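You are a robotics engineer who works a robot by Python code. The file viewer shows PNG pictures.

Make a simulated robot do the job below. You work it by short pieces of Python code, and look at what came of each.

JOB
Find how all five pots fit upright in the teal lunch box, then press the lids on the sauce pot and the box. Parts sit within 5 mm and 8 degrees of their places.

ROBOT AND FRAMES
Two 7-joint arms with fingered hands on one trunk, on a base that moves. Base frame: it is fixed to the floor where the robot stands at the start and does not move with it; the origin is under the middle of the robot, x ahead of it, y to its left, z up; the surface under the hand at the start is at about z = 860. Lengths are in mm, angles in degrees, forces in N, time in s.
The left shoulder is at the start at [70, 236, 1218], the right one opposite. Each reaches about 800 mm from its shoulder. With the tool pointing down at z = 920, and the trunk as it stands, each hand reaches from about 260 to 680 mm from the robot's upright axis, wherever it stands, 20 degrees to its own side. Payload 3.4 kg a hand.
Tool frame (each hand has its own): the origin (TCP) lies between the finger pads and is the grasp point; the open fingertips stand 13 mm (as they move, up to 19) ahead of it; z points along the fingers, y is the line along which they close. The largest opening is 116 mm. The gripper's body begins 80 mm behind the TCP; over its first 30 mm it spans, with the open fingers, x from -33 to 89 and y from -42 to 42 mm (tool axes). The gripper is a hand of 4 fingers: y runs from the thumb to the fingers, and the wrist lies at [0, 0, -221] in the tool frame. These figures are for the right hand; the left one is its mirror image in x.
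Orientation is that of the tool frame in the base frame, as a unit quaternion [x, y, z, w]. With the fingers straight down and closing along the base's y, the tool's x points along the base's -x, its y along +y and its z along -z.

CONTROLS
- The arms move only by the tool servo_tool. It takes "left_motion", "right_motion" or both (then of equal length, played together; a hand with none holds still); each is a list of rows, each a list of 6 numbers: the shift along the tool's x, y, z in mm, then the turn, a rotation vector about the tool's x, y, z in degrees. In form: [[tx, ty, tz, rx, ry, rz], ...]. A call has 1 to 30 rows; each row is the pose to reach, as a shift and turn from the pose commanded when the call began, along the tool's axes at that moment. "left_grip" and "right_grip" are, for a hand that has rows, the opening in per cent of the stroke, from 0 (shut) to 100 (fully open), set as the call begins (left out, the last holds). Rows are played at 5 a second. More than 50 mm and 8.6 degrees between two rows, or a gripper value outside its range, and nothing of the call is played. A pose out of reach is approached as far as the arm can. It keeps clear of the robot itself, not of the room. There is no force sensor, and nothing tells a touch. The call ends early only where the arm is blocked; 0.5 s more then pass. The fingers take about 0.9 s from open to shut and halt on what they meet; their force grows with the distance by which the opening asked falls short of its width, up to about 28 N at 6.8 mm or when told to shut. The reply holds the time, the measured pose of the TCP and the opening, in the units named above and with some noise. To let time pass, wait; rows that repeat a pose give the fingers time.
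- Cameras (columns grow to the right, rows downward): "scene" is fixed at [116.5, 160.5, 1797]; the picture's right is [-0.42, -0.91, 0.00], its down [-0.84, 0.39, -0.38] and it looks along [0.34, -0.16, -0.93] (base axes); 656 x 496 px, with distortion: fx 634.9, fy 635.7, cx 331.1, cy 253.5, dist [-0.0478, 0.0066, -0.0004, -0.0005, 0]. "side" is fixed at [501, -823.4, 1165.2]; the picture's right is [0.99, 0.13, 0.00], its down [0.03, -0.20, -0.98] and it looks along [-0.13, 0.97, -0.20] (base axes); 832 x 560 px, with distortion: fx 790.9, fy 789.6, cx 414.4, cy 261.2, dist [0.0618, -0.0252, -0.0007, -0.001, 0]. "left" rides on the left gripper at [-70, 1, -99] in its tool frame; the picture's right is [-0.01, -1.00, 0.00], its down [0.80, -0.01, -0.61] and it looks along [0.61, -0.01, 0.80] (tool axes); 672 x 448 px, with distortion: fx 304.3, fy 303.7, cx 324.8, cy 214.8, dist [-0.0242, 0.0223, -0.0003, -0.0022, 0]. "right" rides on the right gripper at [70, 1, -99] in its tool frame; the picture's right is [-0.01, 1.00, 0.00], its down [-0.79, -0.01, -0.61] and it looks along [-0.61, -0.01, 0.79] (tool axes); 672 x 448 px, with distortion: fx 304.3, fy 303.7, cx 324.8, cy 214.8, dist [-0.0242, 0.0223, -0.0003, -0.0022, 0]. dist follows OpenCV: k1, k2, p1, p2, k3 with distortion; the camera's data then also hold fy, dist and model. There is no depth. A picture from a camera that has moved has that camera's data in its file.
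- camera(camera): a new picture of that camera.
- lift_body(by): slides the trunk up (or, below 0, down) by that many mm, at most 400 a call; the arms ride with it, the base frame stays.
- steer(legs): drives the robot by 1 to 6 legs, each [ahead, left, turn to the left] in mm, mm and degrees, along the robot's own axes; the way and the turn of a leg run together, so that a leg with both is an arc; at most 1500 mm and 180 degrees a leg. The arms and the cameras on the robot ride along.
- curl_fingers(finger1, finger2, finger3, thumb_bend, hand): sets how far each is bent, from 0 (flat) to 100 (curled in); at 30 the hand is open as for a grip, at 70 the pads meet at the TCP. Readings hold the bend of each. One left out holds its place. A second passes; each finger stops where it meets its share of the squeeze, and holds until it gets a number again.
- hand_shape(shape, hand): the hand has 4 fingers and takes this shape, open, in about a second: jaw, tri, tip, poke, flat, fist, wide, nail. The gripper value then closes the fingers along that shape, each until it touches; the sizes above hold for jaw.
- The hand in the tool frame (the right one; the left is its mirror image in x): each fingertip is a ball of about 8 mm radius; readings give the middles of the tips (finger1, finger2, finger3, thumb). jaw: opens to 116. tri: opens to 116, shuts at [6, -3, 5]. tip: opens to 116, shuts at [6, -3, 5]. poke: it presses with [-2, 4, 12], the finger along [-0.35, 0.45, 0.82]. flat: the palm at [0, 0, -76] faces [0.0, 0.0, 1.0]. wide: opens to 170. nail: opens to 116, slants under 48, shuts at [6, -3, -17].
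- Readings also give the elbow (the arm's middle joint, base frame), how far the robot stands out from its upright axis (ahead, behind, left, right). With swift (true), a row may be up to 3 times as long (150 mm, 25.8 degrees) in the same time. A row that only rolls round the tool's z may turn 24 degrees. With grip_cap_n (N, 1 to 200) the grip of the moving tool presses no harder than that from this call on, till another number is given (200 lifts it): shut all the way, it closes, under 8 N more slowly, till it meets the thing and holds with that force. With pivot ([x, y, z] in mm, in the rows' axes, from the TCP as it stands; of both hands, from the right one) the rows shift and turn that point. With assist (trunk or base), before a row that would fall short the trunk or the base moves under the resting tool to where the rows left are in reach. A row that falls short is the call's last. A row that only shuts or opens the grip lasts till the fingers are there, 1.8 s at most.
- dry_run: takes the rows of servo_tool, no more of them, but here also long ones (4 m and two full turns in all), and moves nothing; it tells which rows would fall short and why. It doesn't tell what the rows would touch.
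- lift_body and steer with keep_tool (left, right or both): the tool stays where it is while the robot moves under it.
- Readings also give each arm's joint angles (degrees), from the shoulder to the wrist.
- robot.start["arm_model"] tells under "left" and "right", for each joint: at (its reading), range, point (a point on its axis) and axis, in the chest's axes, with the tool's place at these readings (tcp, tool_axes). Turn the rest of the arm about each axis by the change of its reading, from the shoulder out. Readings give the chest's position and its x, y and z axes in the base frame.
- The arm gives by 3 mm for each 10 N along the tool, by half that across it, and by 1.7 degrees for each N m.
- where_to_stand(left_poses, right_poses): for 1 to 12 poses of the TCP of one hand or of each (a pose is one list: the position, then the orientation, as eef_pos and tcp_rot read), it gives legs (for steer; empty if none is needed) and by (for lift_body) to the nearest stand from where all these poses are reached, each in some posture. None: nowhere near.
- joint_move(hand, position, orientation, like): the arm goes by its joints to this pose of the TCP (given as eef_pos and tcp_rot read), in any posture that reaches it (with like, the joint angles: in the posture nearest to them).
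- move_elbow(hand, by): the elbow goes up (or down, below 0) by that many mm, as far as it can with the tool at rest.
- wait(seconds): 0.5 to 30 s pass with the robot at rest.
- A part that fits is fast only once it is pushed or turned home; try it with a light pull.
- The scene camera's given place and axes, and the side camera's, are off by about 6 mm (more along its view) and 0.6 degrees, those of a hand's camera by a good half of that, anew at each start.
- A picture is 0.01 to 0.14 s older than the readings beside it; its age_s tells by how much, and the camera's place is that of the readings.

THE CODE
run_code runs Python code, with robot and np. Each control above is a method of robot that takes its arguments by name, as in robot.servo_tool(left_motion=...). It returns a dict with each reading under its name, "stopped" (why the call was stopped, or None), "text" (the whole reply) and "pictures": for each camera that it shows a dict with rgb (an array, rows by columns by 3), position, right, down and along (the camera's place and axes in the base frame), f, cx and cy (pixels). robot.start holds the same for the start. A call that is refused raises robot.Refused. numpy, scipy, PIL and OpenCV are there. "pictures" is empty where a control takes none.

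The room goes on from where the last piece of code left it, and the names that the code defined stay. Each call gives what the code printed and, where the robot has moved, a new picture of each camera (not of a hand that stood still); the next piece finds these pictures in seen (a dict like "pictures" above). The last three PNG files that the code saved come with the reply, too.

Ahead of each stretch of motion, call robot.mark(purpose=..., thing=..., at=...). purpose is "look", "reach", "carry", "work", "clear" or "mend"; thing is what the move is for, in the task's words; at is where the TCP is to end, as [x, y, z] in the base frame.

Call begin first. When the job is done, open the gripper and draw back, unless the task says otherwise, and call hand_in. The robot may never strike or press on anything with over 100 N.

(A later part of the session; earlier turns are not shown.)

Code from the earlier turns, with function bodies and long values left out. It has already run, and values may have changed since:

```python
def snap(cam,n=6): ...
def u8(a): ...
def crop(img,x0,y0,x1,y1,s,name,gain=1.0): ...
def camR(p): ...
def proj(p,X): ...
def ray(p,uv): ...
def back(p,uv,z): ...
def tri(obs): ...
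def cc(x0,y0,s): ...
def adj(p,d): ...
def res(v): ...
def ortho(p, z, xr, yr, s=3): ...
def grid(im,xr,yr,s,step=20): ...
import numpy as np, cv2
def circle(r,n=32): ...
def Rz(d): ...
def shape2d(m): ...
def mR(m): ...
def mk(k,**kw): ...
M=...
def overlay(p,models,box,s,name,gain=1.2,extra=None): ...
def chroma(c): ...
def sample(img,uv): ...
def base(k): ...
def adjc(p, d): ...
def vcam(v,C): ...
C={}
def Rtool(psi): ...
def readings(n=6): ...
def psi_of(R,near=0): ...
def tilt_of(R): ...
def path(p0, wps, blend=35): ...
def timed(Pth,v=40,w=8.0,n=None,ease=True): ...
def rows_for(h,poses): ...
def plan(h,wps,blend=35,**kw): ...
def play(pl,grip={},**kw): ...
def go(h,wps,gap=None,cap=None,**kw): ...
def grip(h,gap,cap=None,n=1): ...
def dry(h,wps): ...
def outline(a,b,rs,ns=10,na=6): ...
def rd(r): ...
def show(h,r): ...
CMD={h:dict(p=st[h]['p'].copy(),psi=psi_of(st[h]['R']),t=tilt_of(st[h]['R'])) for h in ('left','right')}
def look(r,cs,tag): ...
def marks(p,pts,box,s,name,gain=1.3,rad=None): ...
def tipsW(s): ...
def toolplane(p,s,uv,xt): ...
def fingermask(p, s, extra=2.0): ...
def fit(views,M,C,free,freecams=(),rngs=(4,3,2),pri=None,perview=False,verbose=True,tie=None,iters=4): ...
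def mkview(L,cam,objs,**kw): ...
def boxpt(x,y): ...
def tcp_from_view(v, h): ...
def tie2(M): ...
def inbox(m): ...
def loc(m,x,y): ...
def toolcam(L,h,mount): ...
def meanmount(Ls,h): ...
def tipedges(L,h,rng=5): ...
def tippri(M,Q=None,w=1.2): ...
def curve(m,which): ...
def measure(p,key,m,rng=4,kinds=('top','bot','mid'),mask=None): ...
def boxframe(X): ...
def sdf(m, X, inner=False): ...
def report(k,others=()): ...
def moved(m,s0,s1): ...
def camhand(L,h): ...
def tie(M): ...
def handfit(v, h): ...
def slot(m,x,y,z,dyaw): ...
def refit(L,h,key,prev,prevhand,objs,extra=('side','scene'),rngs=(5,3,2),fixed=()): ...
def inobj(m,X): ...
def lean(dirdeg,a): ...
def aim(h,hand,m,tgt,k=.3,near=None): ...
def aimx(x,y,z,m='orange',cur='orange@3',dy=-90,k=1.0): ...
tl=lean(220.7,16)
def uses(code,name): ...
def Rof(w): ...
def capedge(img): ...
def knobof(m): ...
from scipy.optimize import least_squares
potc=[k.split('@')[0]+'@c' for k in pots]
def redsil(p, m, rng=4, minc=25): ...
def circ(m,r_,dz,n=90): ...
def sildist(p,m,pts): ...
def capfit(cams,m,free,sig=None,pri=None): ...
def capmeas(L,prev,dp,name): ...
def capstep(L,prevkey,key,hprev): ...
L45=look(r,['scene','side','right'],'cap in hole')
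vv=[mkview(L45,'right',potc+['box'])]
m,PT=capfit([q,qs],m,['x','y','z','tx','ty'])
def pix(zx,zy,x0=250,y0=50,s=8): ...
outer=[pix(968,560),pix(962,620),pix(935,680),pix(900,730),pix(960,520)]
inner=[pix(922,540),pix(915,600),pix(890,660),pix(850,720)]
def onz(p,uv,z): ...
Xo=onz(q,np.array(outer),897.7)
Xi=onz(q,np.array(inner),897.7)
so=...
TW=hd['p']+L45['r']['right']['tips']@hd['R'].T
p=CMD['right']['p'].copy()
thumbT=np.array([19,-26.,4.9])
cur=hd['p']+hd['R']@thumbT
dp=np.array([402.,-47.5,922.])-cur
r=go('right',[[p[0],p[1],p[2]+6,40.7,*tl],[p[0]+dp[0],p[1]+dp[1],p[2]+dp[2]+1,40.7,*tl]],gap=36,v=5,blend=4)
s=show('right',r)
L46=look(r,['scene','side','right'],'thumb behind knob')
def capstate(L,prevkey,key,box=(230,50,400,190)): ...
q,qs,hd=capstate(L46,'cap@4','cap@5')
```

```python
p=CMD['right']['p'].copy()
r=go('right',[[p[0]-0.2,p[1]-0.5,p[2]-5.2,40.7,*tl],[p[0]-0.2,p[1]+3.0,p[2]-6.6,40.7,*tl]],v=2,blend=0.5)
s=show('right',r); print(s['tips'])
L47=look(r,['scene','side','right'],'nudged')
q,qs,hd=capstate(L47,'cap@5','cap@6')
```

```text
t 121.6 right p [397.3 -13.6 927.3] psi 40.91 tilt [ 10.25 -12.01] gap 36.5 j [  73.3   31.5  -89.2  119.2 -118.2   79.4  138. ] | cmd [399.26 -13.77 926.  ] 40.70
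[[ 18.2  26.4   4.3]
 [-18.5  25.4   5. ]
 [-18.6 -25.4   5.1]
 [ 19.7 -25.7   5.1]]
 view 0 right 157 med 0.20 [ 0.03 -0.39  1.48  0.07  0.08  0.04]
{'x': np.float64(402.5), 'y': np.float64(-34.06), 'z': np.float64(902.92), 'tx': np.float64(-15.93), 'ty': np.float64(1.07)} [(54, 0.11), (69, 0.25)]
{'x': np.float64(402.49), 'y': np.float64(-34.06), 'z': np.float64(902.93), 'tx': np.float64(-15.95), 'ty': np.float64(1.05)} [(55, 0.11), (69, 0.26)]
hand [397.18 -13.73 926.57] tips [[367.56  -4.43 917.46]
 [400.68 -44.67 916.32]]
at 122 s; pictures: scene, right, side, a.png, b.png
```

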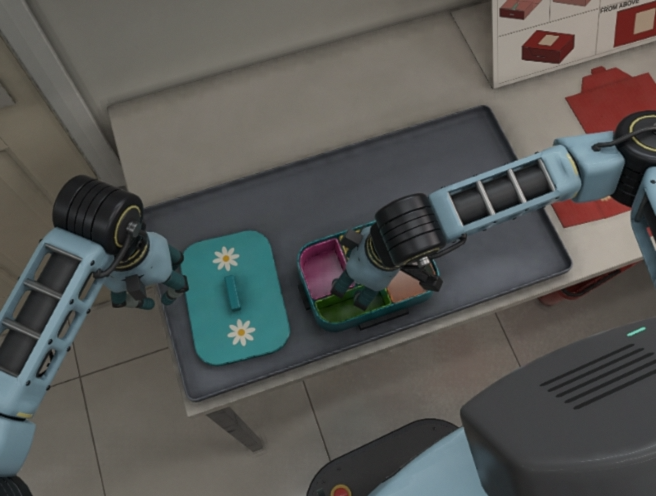

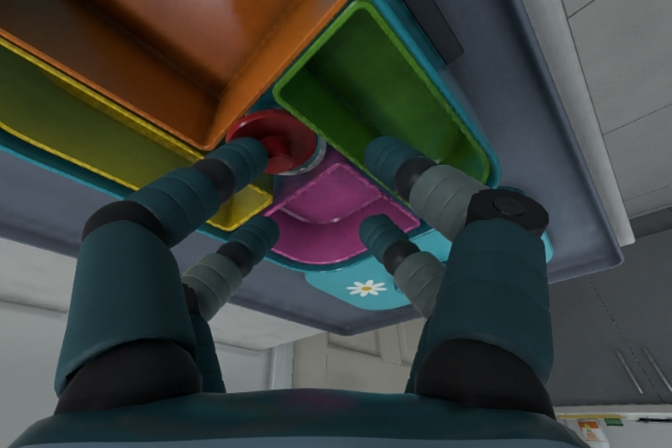

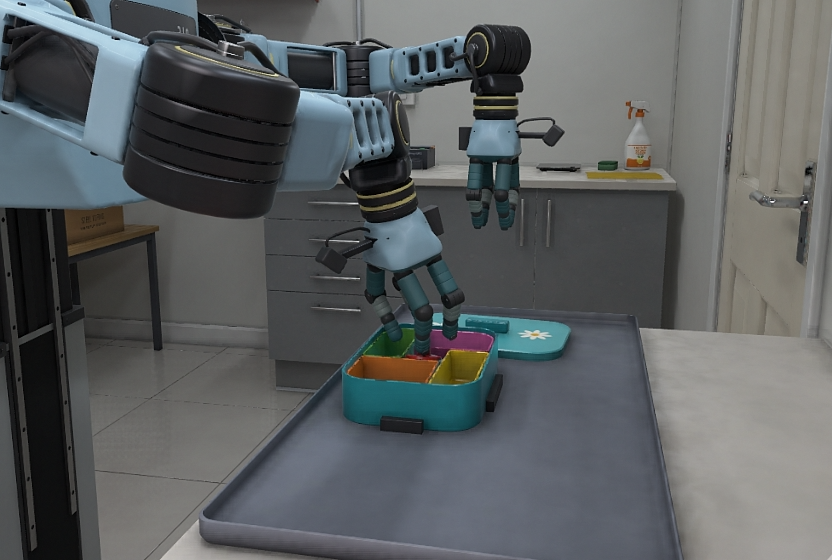

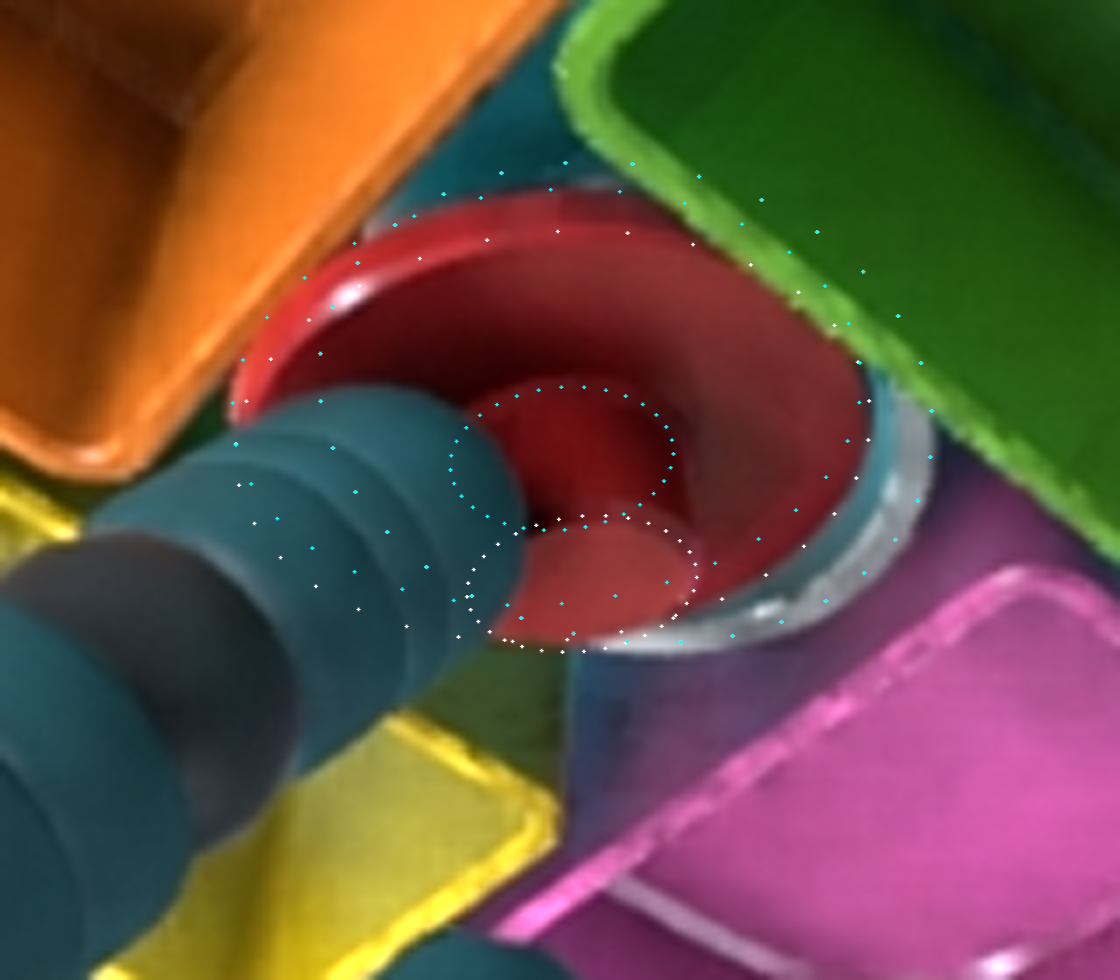

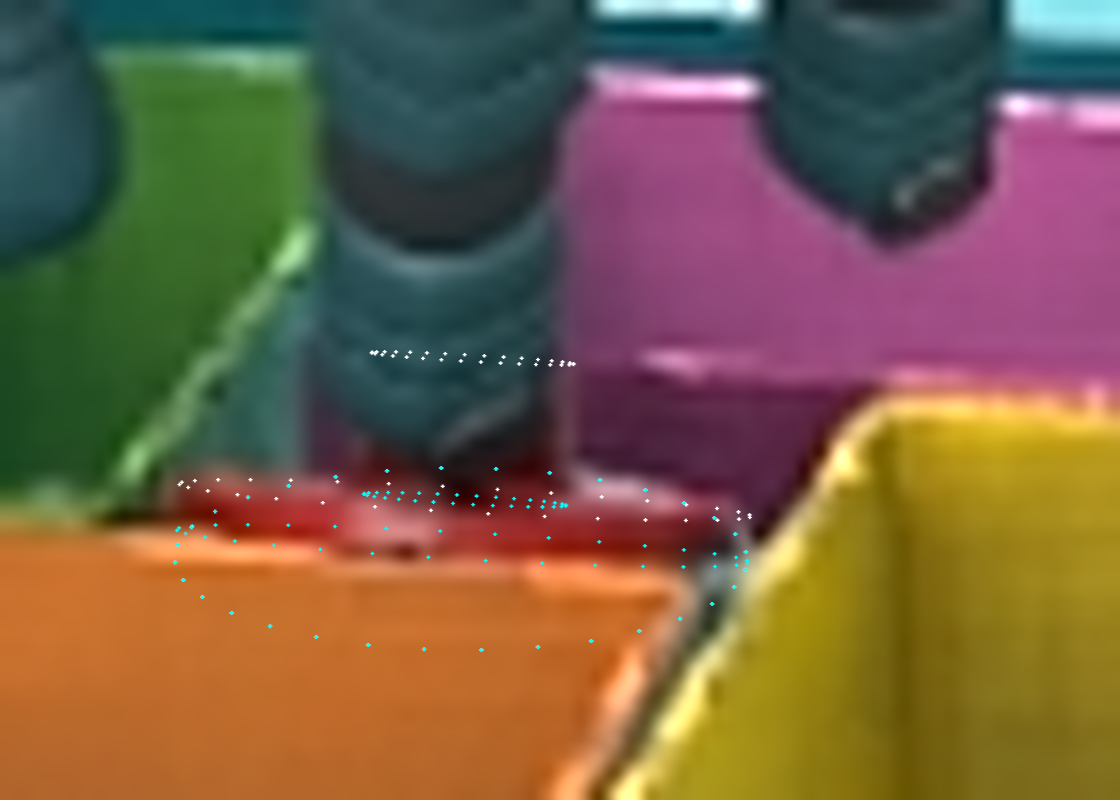

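```python
p=CMD['right']['p'].copy()
r=go('right',[[p[0]+1.2,p[1]+2.5,p[2]-1.8,40.7,*tl]],v=2)
s=show('right',r); print(s['tips'])
L48=look(r,['scene','side','right'],'nudged 2')
q,qs,hd=capstate(L48,'cap@6','cap@7')
```

```text
t 123.0 right p [398.7 -12.5 927.2] psi 40.67 tilt [ 10.15 -12.17] gap 34.9 j [  73.3   31.2  -89.1  118.8 -118.2   79.4  137.9] | cmd [400.46 -11.27 924.2 ] 40.70
[[ 18.2  26.4   4.3]
 [-18.5  25.4   5. ]
 [-18.6 -25.4   5.1]
 [ 19.7 -25.7   5.1]]
 view 0 right 153 med 0.19 [ 0.41 -1.1   0.13  0.09  0.09 -0.01]
{'x': np.float64(403.03), 'y': np.float64(-33.24), 'z': np.float64(902.79), 'tx': np.float64(-15.76), 'ty': np.float64(0.85)} [(54, 0.1), (69, 0.29)]
{'x': np.float64(403.04), 'y': np.float64(-33.24), 'z': np.float64(902.79), 'tx': np.float64(-15.76), 'ty': np.float64(0.88)} [(54, 0.1), (70, 0.27)]
hand [398.15 -12.74 926.68] tips [[368.54  -3.41 917.57]
 [401.59 -43.7  916.47]]
at 123 s; pictures: scene, side, a.png, b.png
```

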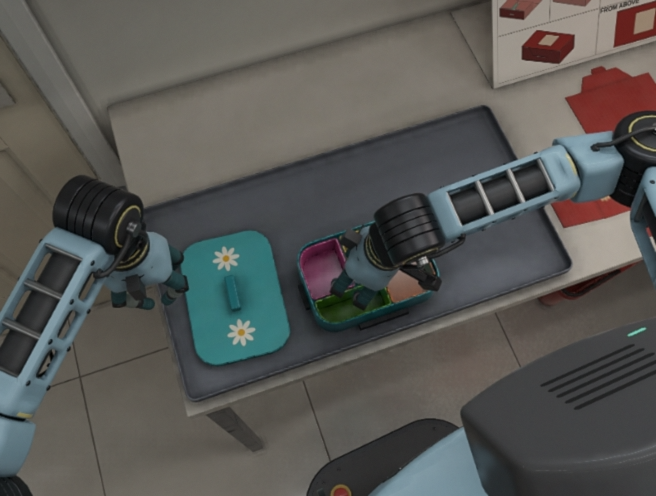

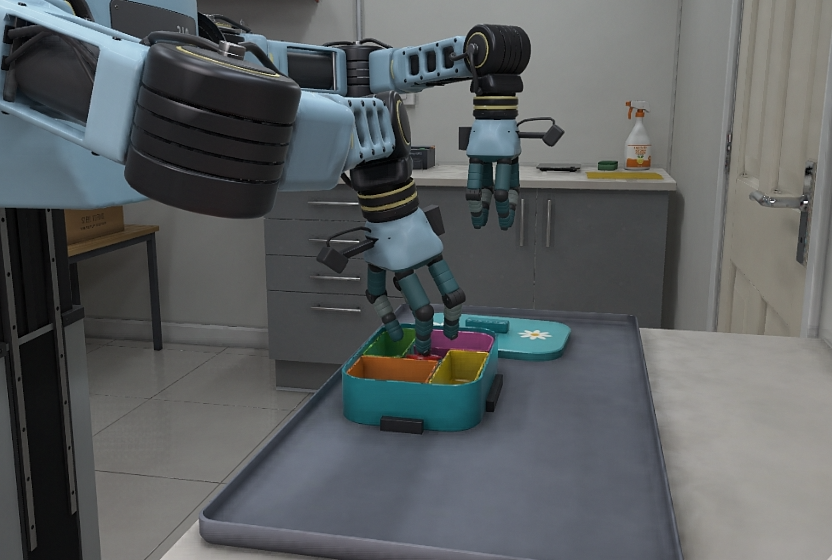

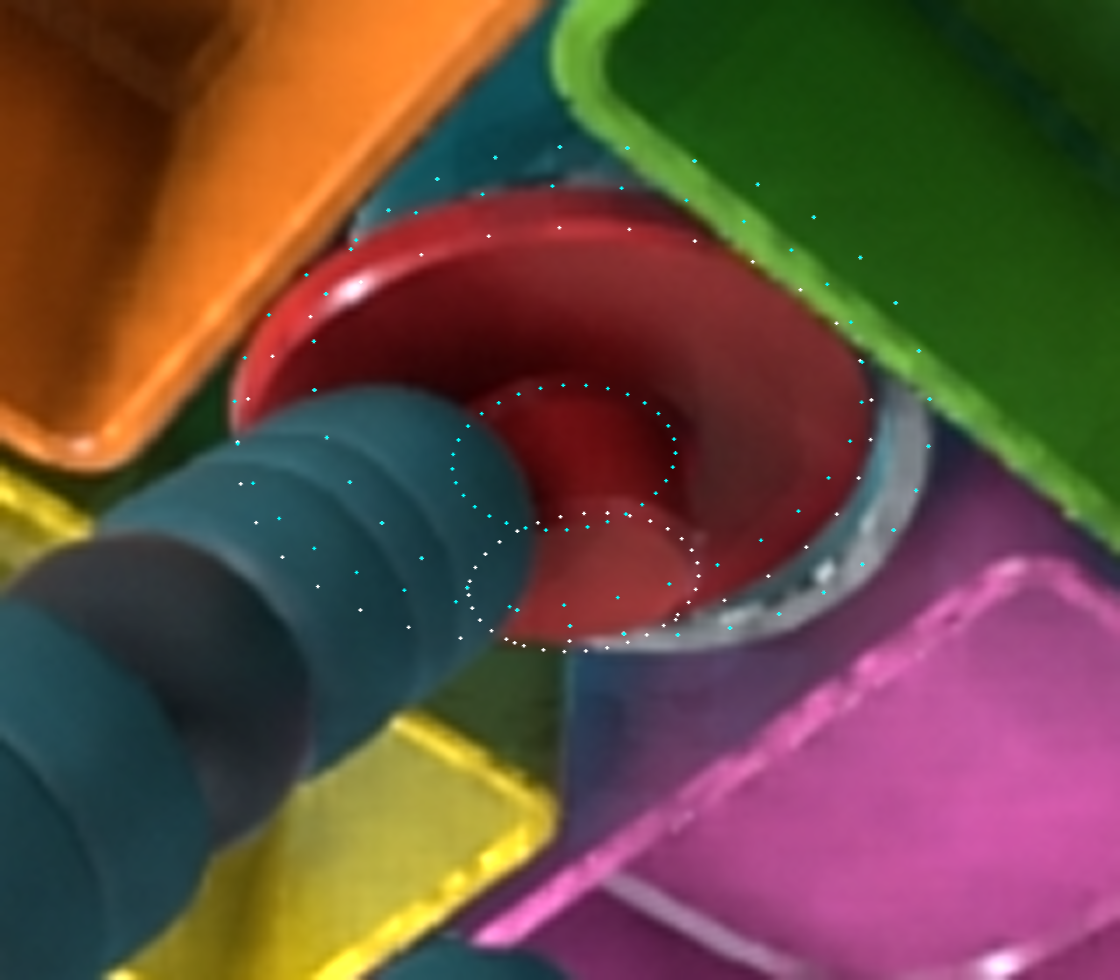

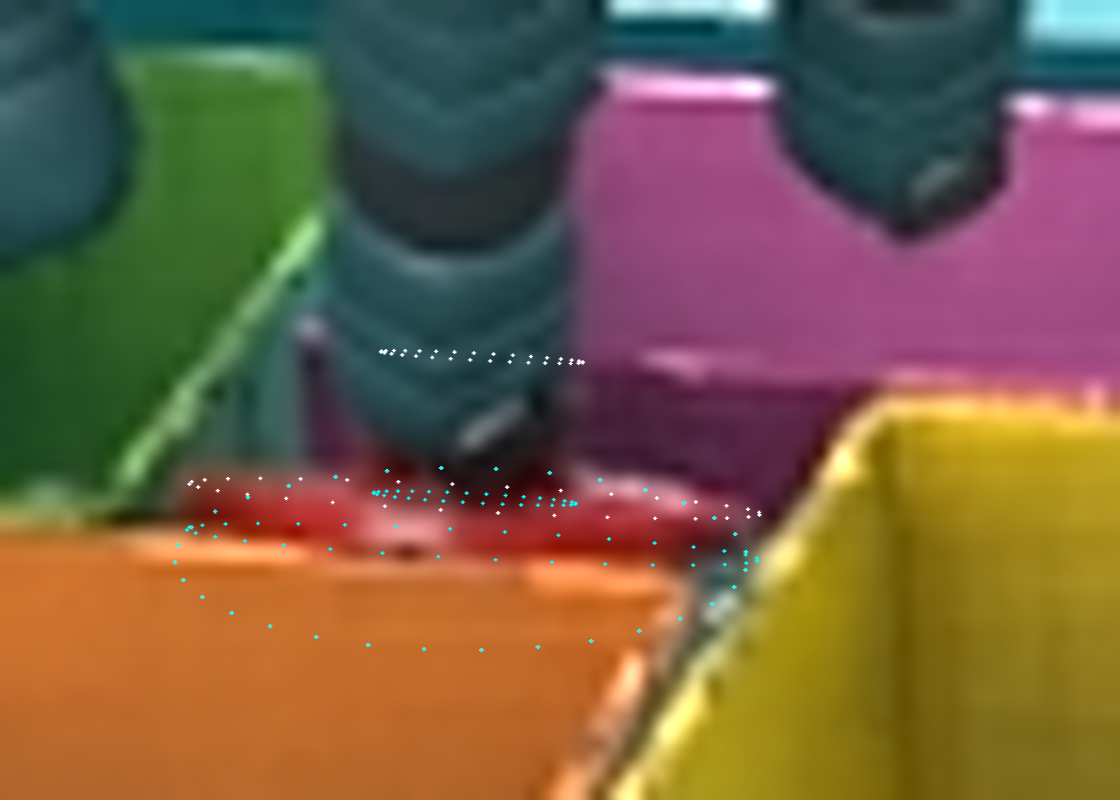

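```python
for k in potc: M[k.split('@')[0]+'@d']=dict(M[k])
potd=[k.split('@')[0]+'@d' for k in potc]
L48['right']=snap('right',10)
vv=[mkview(L48,'right',potd+['box']),mkview(L48,'scene',potd+['box']),mkview(L48,'side',potd+['box'])]
fit(vv,M,C,{k:['x','y','yaw'] for k in potd},perview=True,rngs=(3,2,2))
for k,k0 in zip(potd,potc): print(k,inbox(M[k]),inbox(M[k0]))
q=vcam(vv[0],C)
def rimfit(q,outer,inner,z=897.7,c0=(402,-30)):
    Xo=onz(q,np.array(outer),z); Xi=onz(q,np.array(inner),z) if len(inner) else np.zeros((0,3))
    so=least_squares(lambda c: np.r_[np.linalg.norm(Xo[:,:2]-c,axis=1)-19.1,np.linalg.norm(Xi[:,:2]-c,axis=1)-16.3],c0); print(so.x,so.fun); return so.x
crop(L48['right']['rgb'],210,90,340,190,9,'a.png',2.0)
crop(L48['right']['rgb'],215,100,275,160,16,'b.png',2.6)
```

```text
green@d x=363.96(0.15) y=6.11(0.27) yaw=85.48(0.20)
pink@d x=431.67(0.18) y=21.99(0.26) yaw=-4.51(0.37)
orange@d x=376.69(0.22) y=-89.94(0.27) yaw=-184.70(0.23)
yellow@d x=443.65(0.21) y=-76.67(0.29) yaw=-95.51(0.27)
 view 0 right 152 med 0.16 [ 0.47 -1.    0.18  0.08  0.11  0.  ]
 view 1 scene 145 med 0.34 
 view 2 side 157 med 0.28 
green@d [-40.94 -43.61  -5.13  -0.24] [-40.5  -43.69  -5.13  -0.16]
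pink@d [-61.83  22.72  -5.09  -0.22] [-61.61  22.64  -5.09   0.01]
orange@d [ 53.88 -23.74  -5.09  -0.42] [ 53.92 -23.98  -5.09  -0.25]
yellow@d [35.65 42.04 -5.09 -1.23] [35.9  41.97 -5.09 -1.31]
at 123 s; pictures: a.png, b.png
```

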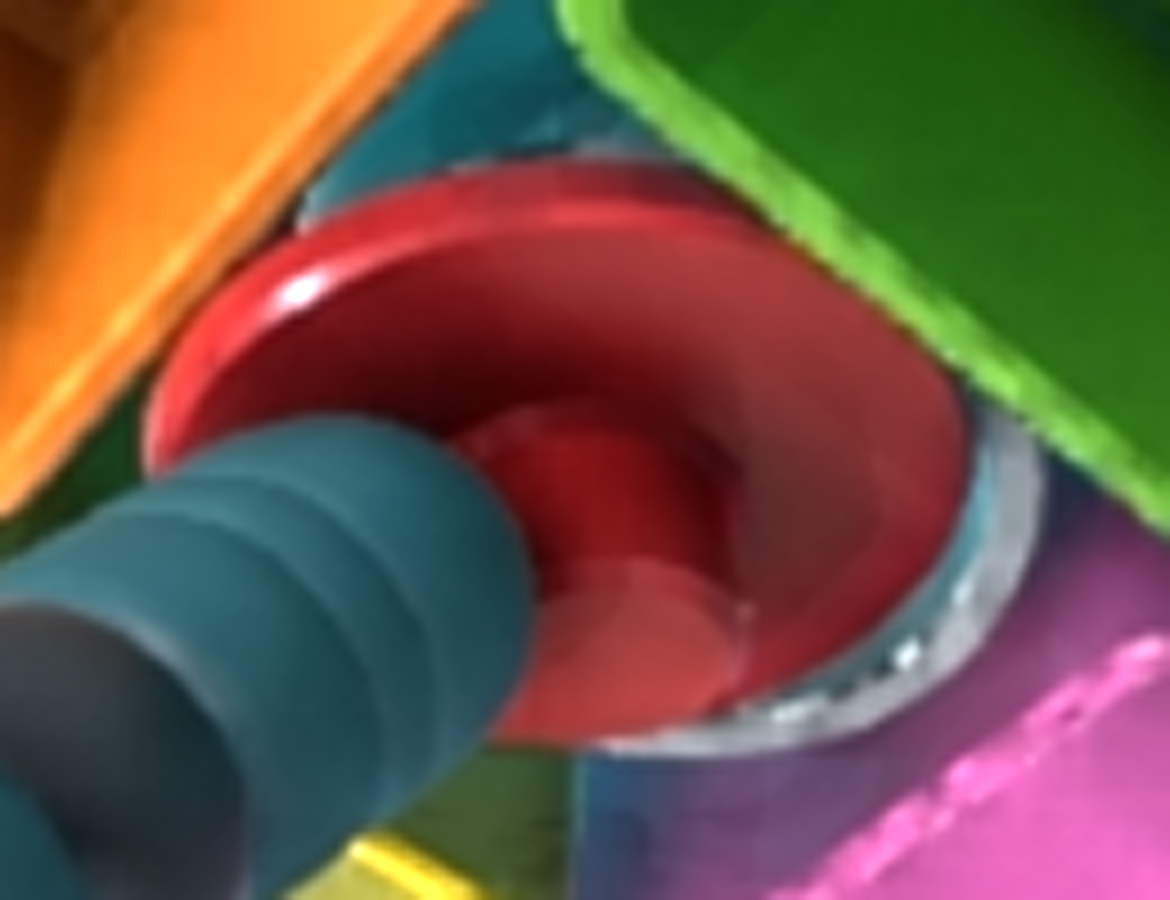

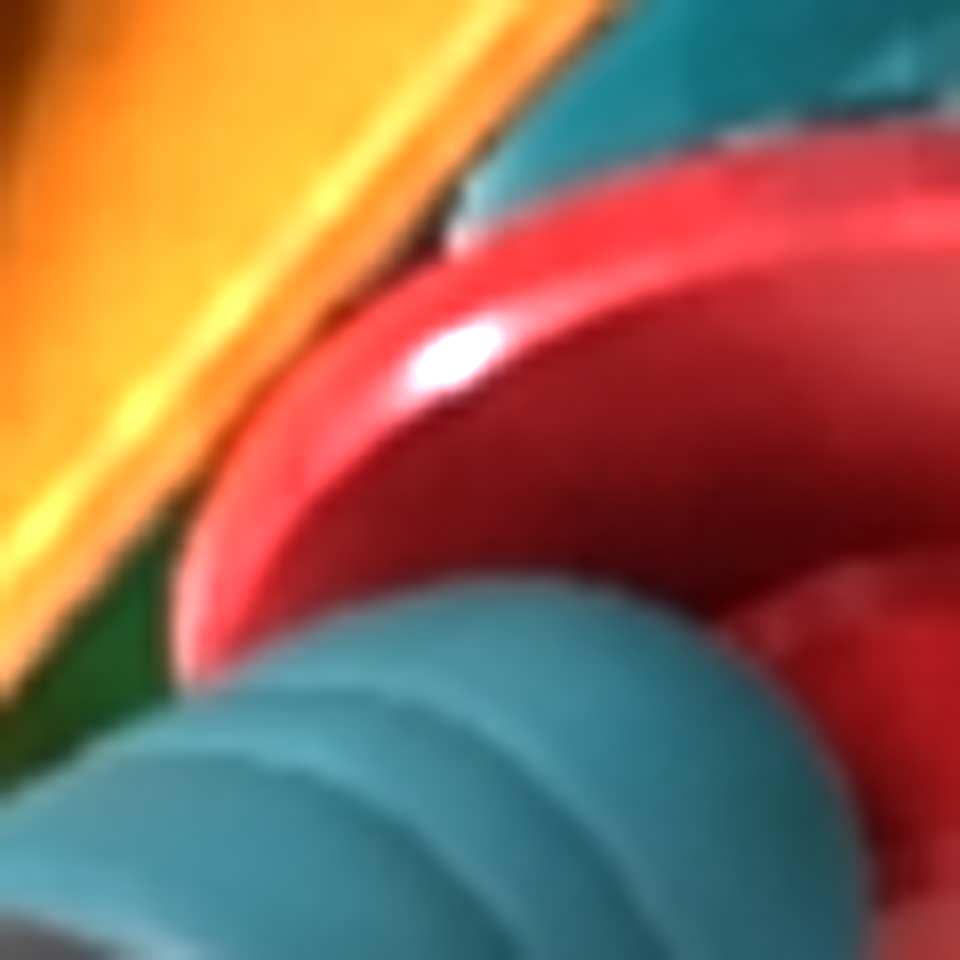

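```python
px=lambda a,b: pix(a,b,210,90,9)
c=rimfit(q,[px(1045,470),px(1020,570),px(940,665),px(850,725),px(720,757)],[px(998,450),px(975,540),px(900,635),px(780,700)])
M['sauce@d']=dict(M['sauce@c'],x=c[0],y=c[1]); print(inbox(M['sauce@d']))
p=CMD['right']['p'].copy()
r=go('right',[[p[0]+0.5,p[1]+2.0,p[2]-1.0,40.7,*tl]],v=2)
s=show('right',r); print(s['tips'])
L49=look(r,['scene','side','right'],'nudged 3')
M['_c']=dict(M['cap@7']); 
q,qs,hd=capstate(L49,'cap@7','cap@8')
```

```text
[402.6  -29.49] [ 0.06 -0.13 -0.36  0.2   0.61  0.64 -0.06 -0.48 -0.12]
[ -8.34  -2.42 -12.82   4.28]
t 123.8 right p [397.5 -11.8 925.2] psi 40.79 tilt [ 10.01 -12.09] gap 37.7 j [  73.1   30.8  -89.3  118.4 -118.5   79.4  137.9] | cmd [400.96  -9.27 923.2 ] 40.70
[[ 18.2  26.4   4.3]
 [-18.5  25.4   5. ]
 [-18.6 -25.4   5.1]
 [ 19.4 -26.3   3.6]]
 view 0 right 153 med 0.20 [-1.03 -0.06  0.01  0.04 -0.02  0.05]
{'x': np.float64(403.0), 'y': np.float64(-33.01), 'z': np.float64(902.89), 'tx': np.float64(-13.59), 'ty': np.float64(0.25)} [(51, 0.15), (69, 0.15)]
{'x': np.float64(403.0), 'y': np.float64(-33.02), 'z': np.float64(902.89), 'tx': np.float64(-13.58), 'ty': np.float64(0.26)} [(51, 0.15), (69, 0.14)]
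hand [398.56 -11.78 924.6 ] tips [[368.96  -2.47 915.45]
 [402.32 -43.28 915.97]]
at 124 s; pictures: scene, right, side, a.png, b.png
```

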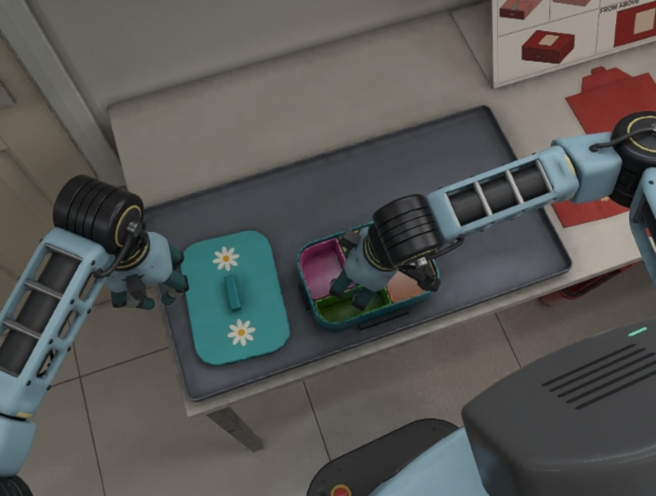

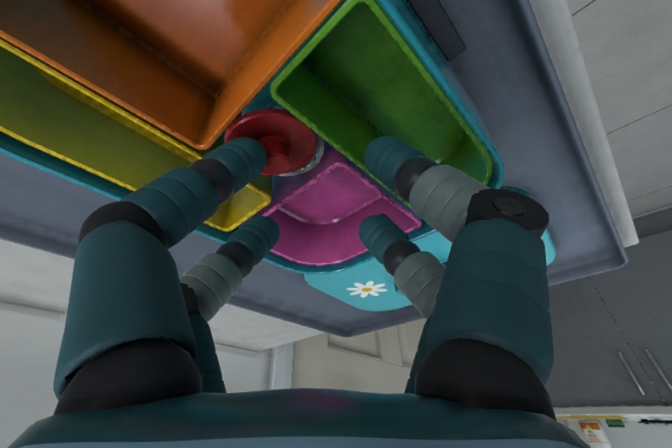

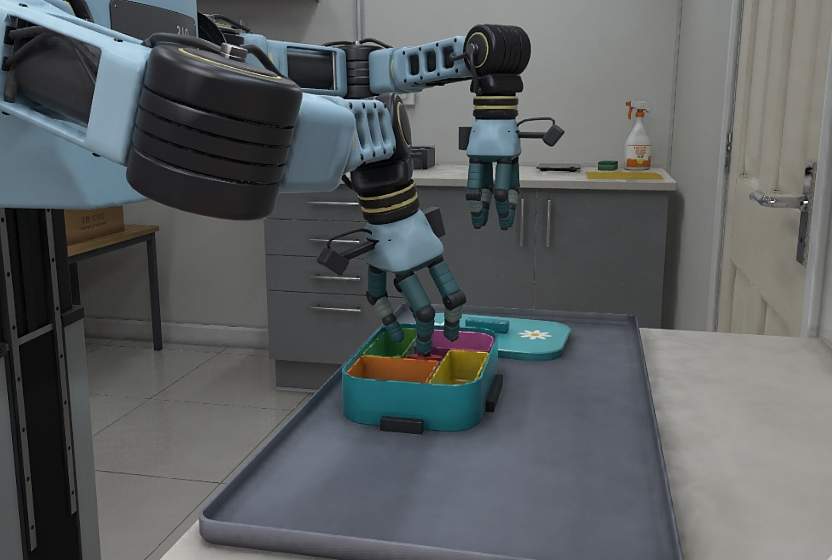

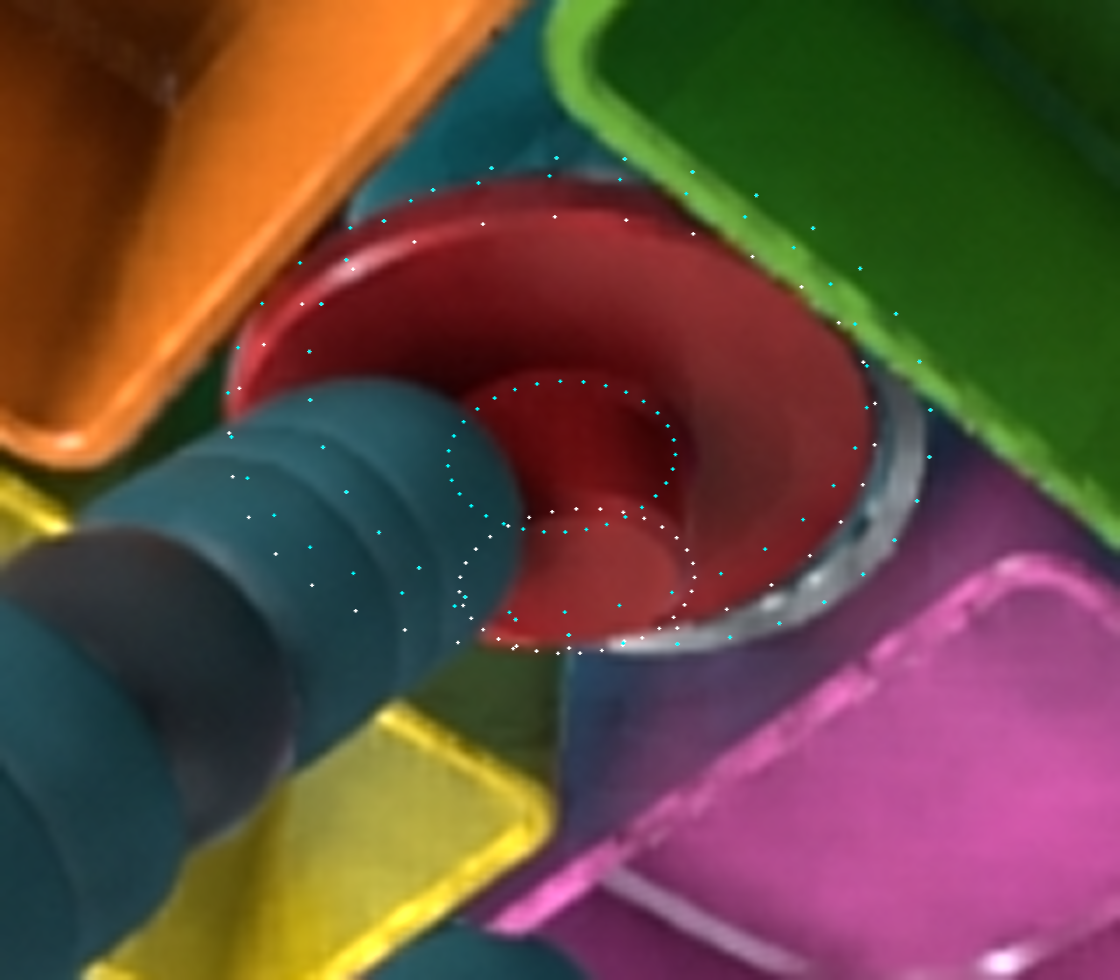

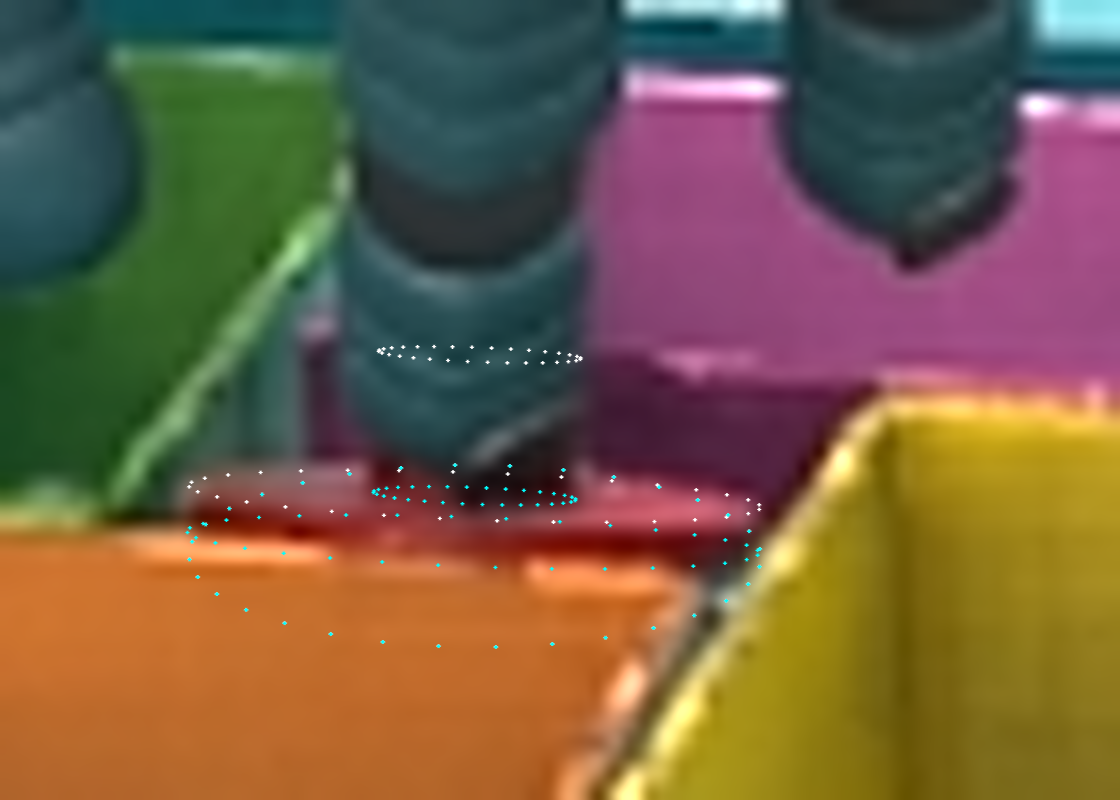

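```python
p=CMD['right']['p'].copy()
r=go('right',[[p[0],p[1],p[2]-4.0,40.7,*tl]],v=2)
s=show('right',r); print(s['tips'])
L50=look(r,['scene','side','right'],'levelling')
M['_c']=dict(M['cap@8'],y=-31.8,z=902.3,tx=-6.)
M['cap@x']=M['_c']
q,qs,hd=capstate(L50,'cap@x','cap@9')
```

```text
t 124.7 right p [399.2 -10.2 925.2] psi 40.73 tilt [  9.73 -12.33] gap 36.5 j [  73.1   30.4  -89.5  117.9 -118.7   79.7  138. ] | cmd [400.96  -9.27 919.2 ] 40.70
[[ 18.2  26.4   4.3]
 [-18.5  25.4   5. ]
 [-18.6 -25.4   5.1]
 [ 17.7 -26.1   5.1]]
 view 0 right 159 med 0.22 [-0.44  0.2   1.48  0.04  0.02  0.09]
{'x': np.float64(403.86), 'y': np.float64(-31.86), 'z': np.float64(902.76), 'tx': np.float64(-11.05), 'ty': np.float64(-1.57)} [(58, 0.2), (65, 0.18)]
{'x': np.float64(404.04), 'y': np.float64(-31.81), 'z': np.float64(902.77), 'tx': np.float64(-11.16), 'ty': np.float64(-1.18)} [(59, 0.17), (64, 0.18)]
hand [398.56 -11.9  923.59] tips [[369.    -2.61 914.29]
 [403.73 -41.99 914.19]]
at 125 s; pictures: scene, side, a.png, b.png
```

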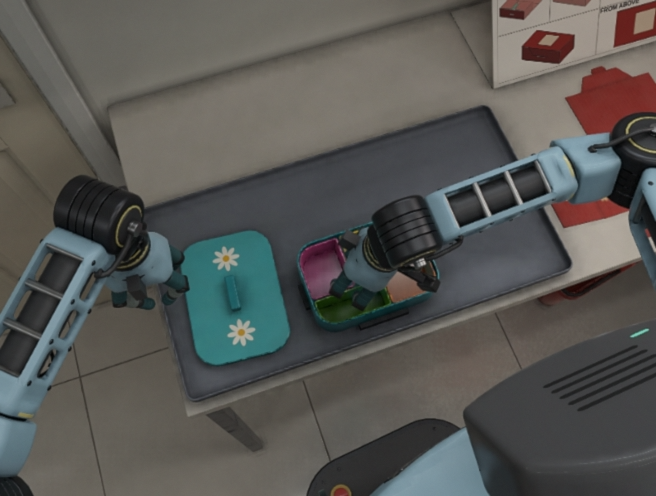

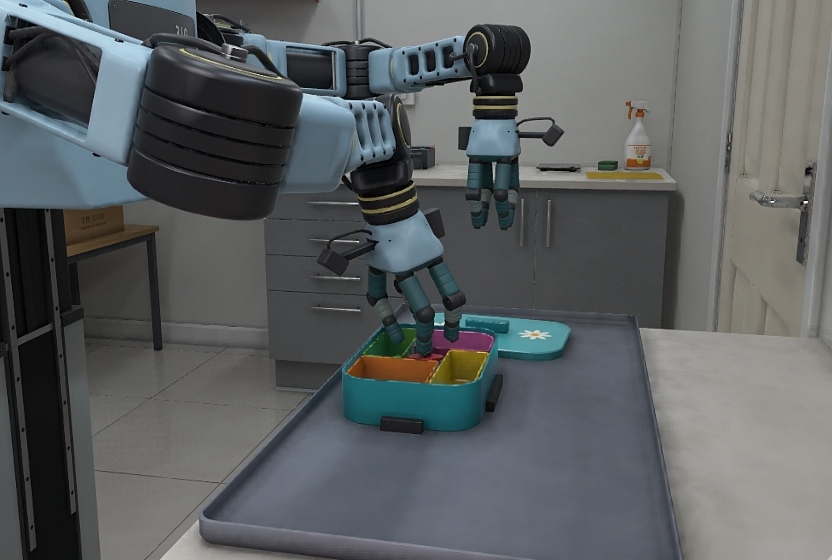

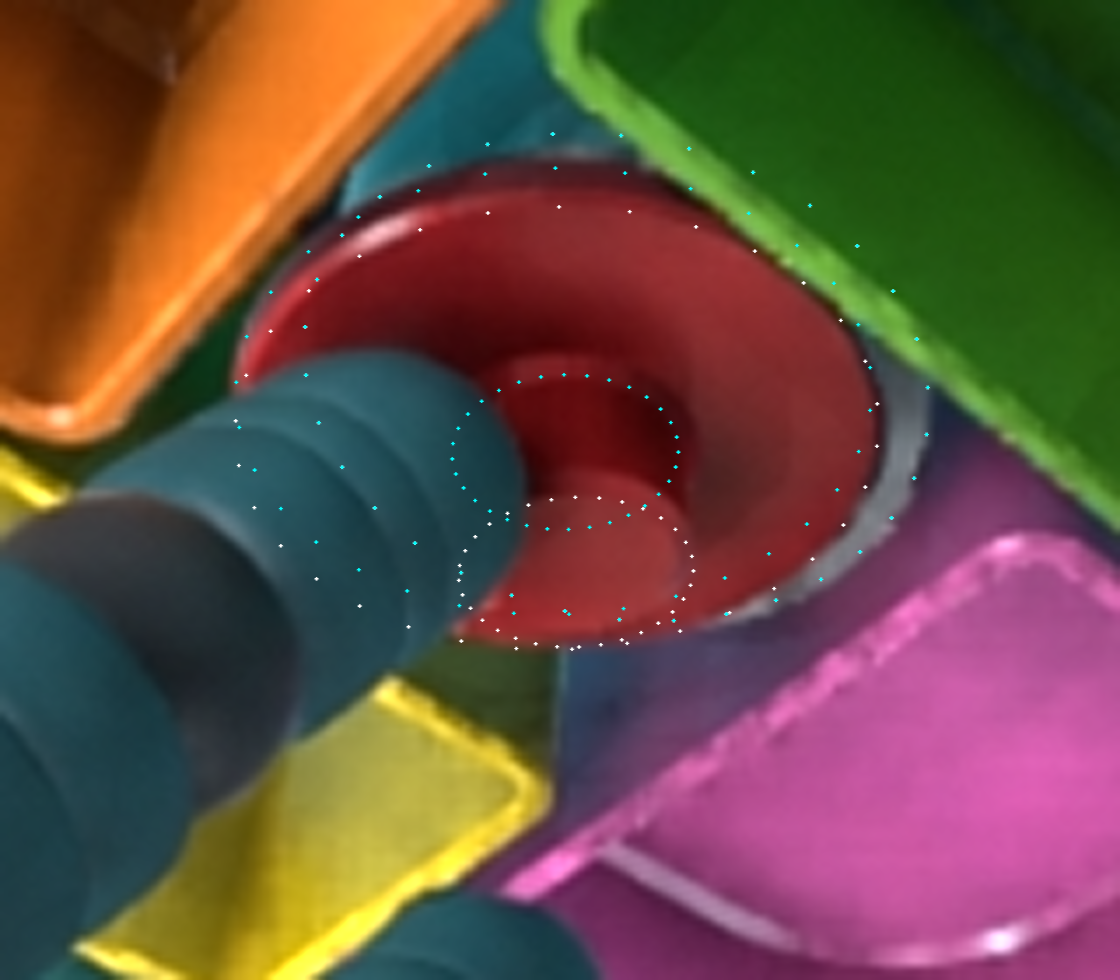

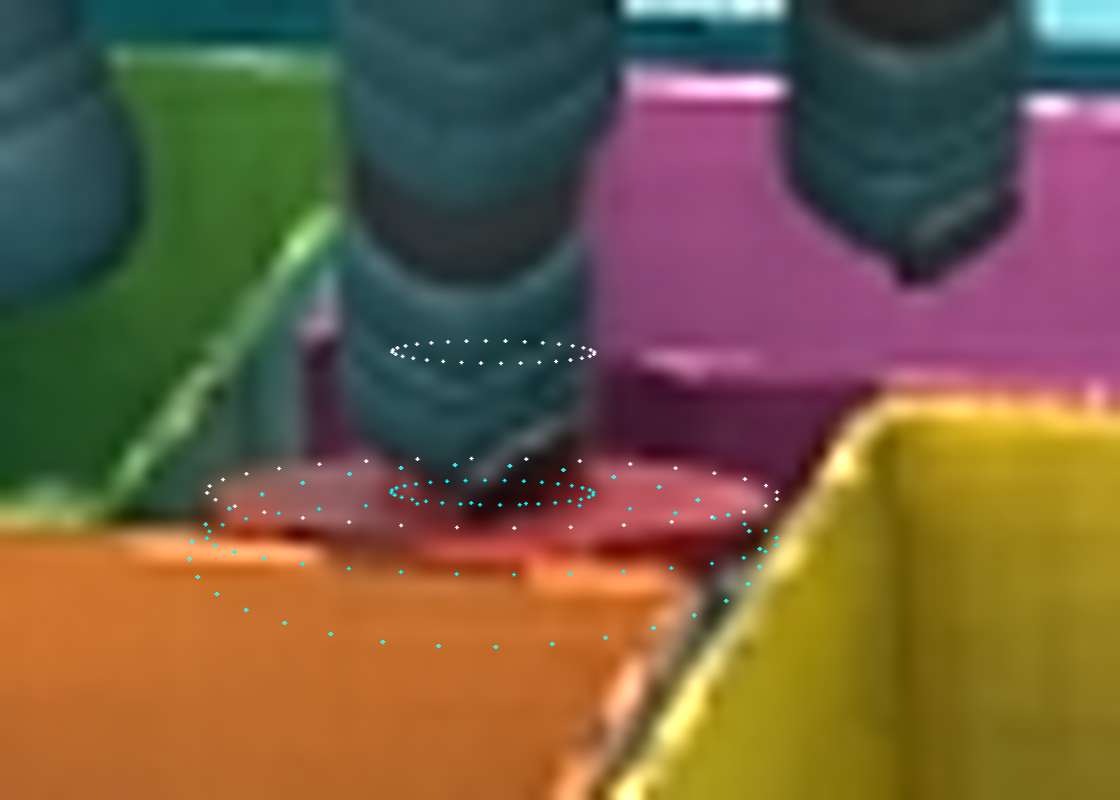

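```python
p=CMD['right']['p'].copy()
r=go('right',[[p[0]-1.0,p[1]-2.2,p[2]-1.0,40.7,*tl]],v=2)
s=show('right',r); print(s['tips'])
L51=look(r,['scene','side','right'],'levelling 2')
M['cap@x']=dict(M['cap@9'],z=902.2,tx=-6.,x=403.3)
q,qs,hd=capstate(L51,'cap@x','cap@10')
```

```text
t 125.5 right p [398.5 -11.4 924. ] psi 40.89 tilt [  9.46 -12.54] gap 36.2 j [  73.1   30.5  -89.6  118.2 -119.    79.7  138. ] | cmd [399.96 -11.47 918.2 ] 40.70
[[ 18.2  26.4   4.3]
 [-18.5  25.4   5. ]
 [-18.6 -25.4   5.1]
 [ 18.3 -26.3   3.6]]
 view 0 right 155 med 0.18 [-0.08 -0.82 -0.07  0.07  0.1   0.03]
{'x': np.float64(403.68), 'y': np.float64(-31.82), 'z': np.float64(902.67), 'tx': np.float64(-10.7), 'ty': np.float64(-1.83)} [(53, 0.17), (58, 0.19)]
{'x': np.float64(403.92), 'y': np.float64(-31.75), 'z': np.float64(902.72), 'tx': np.float64(-11.05), 'ty': np.float64(-1.35)} [(57, 0.17), (56, 0.21)]
hand [398.68 -12.49 923.1 ] tips [[369.14  -3.24 913.67]
 [403.27 -43.38 915.09]]
at 125 s; pictures: scene, side, a.png, b.png
```

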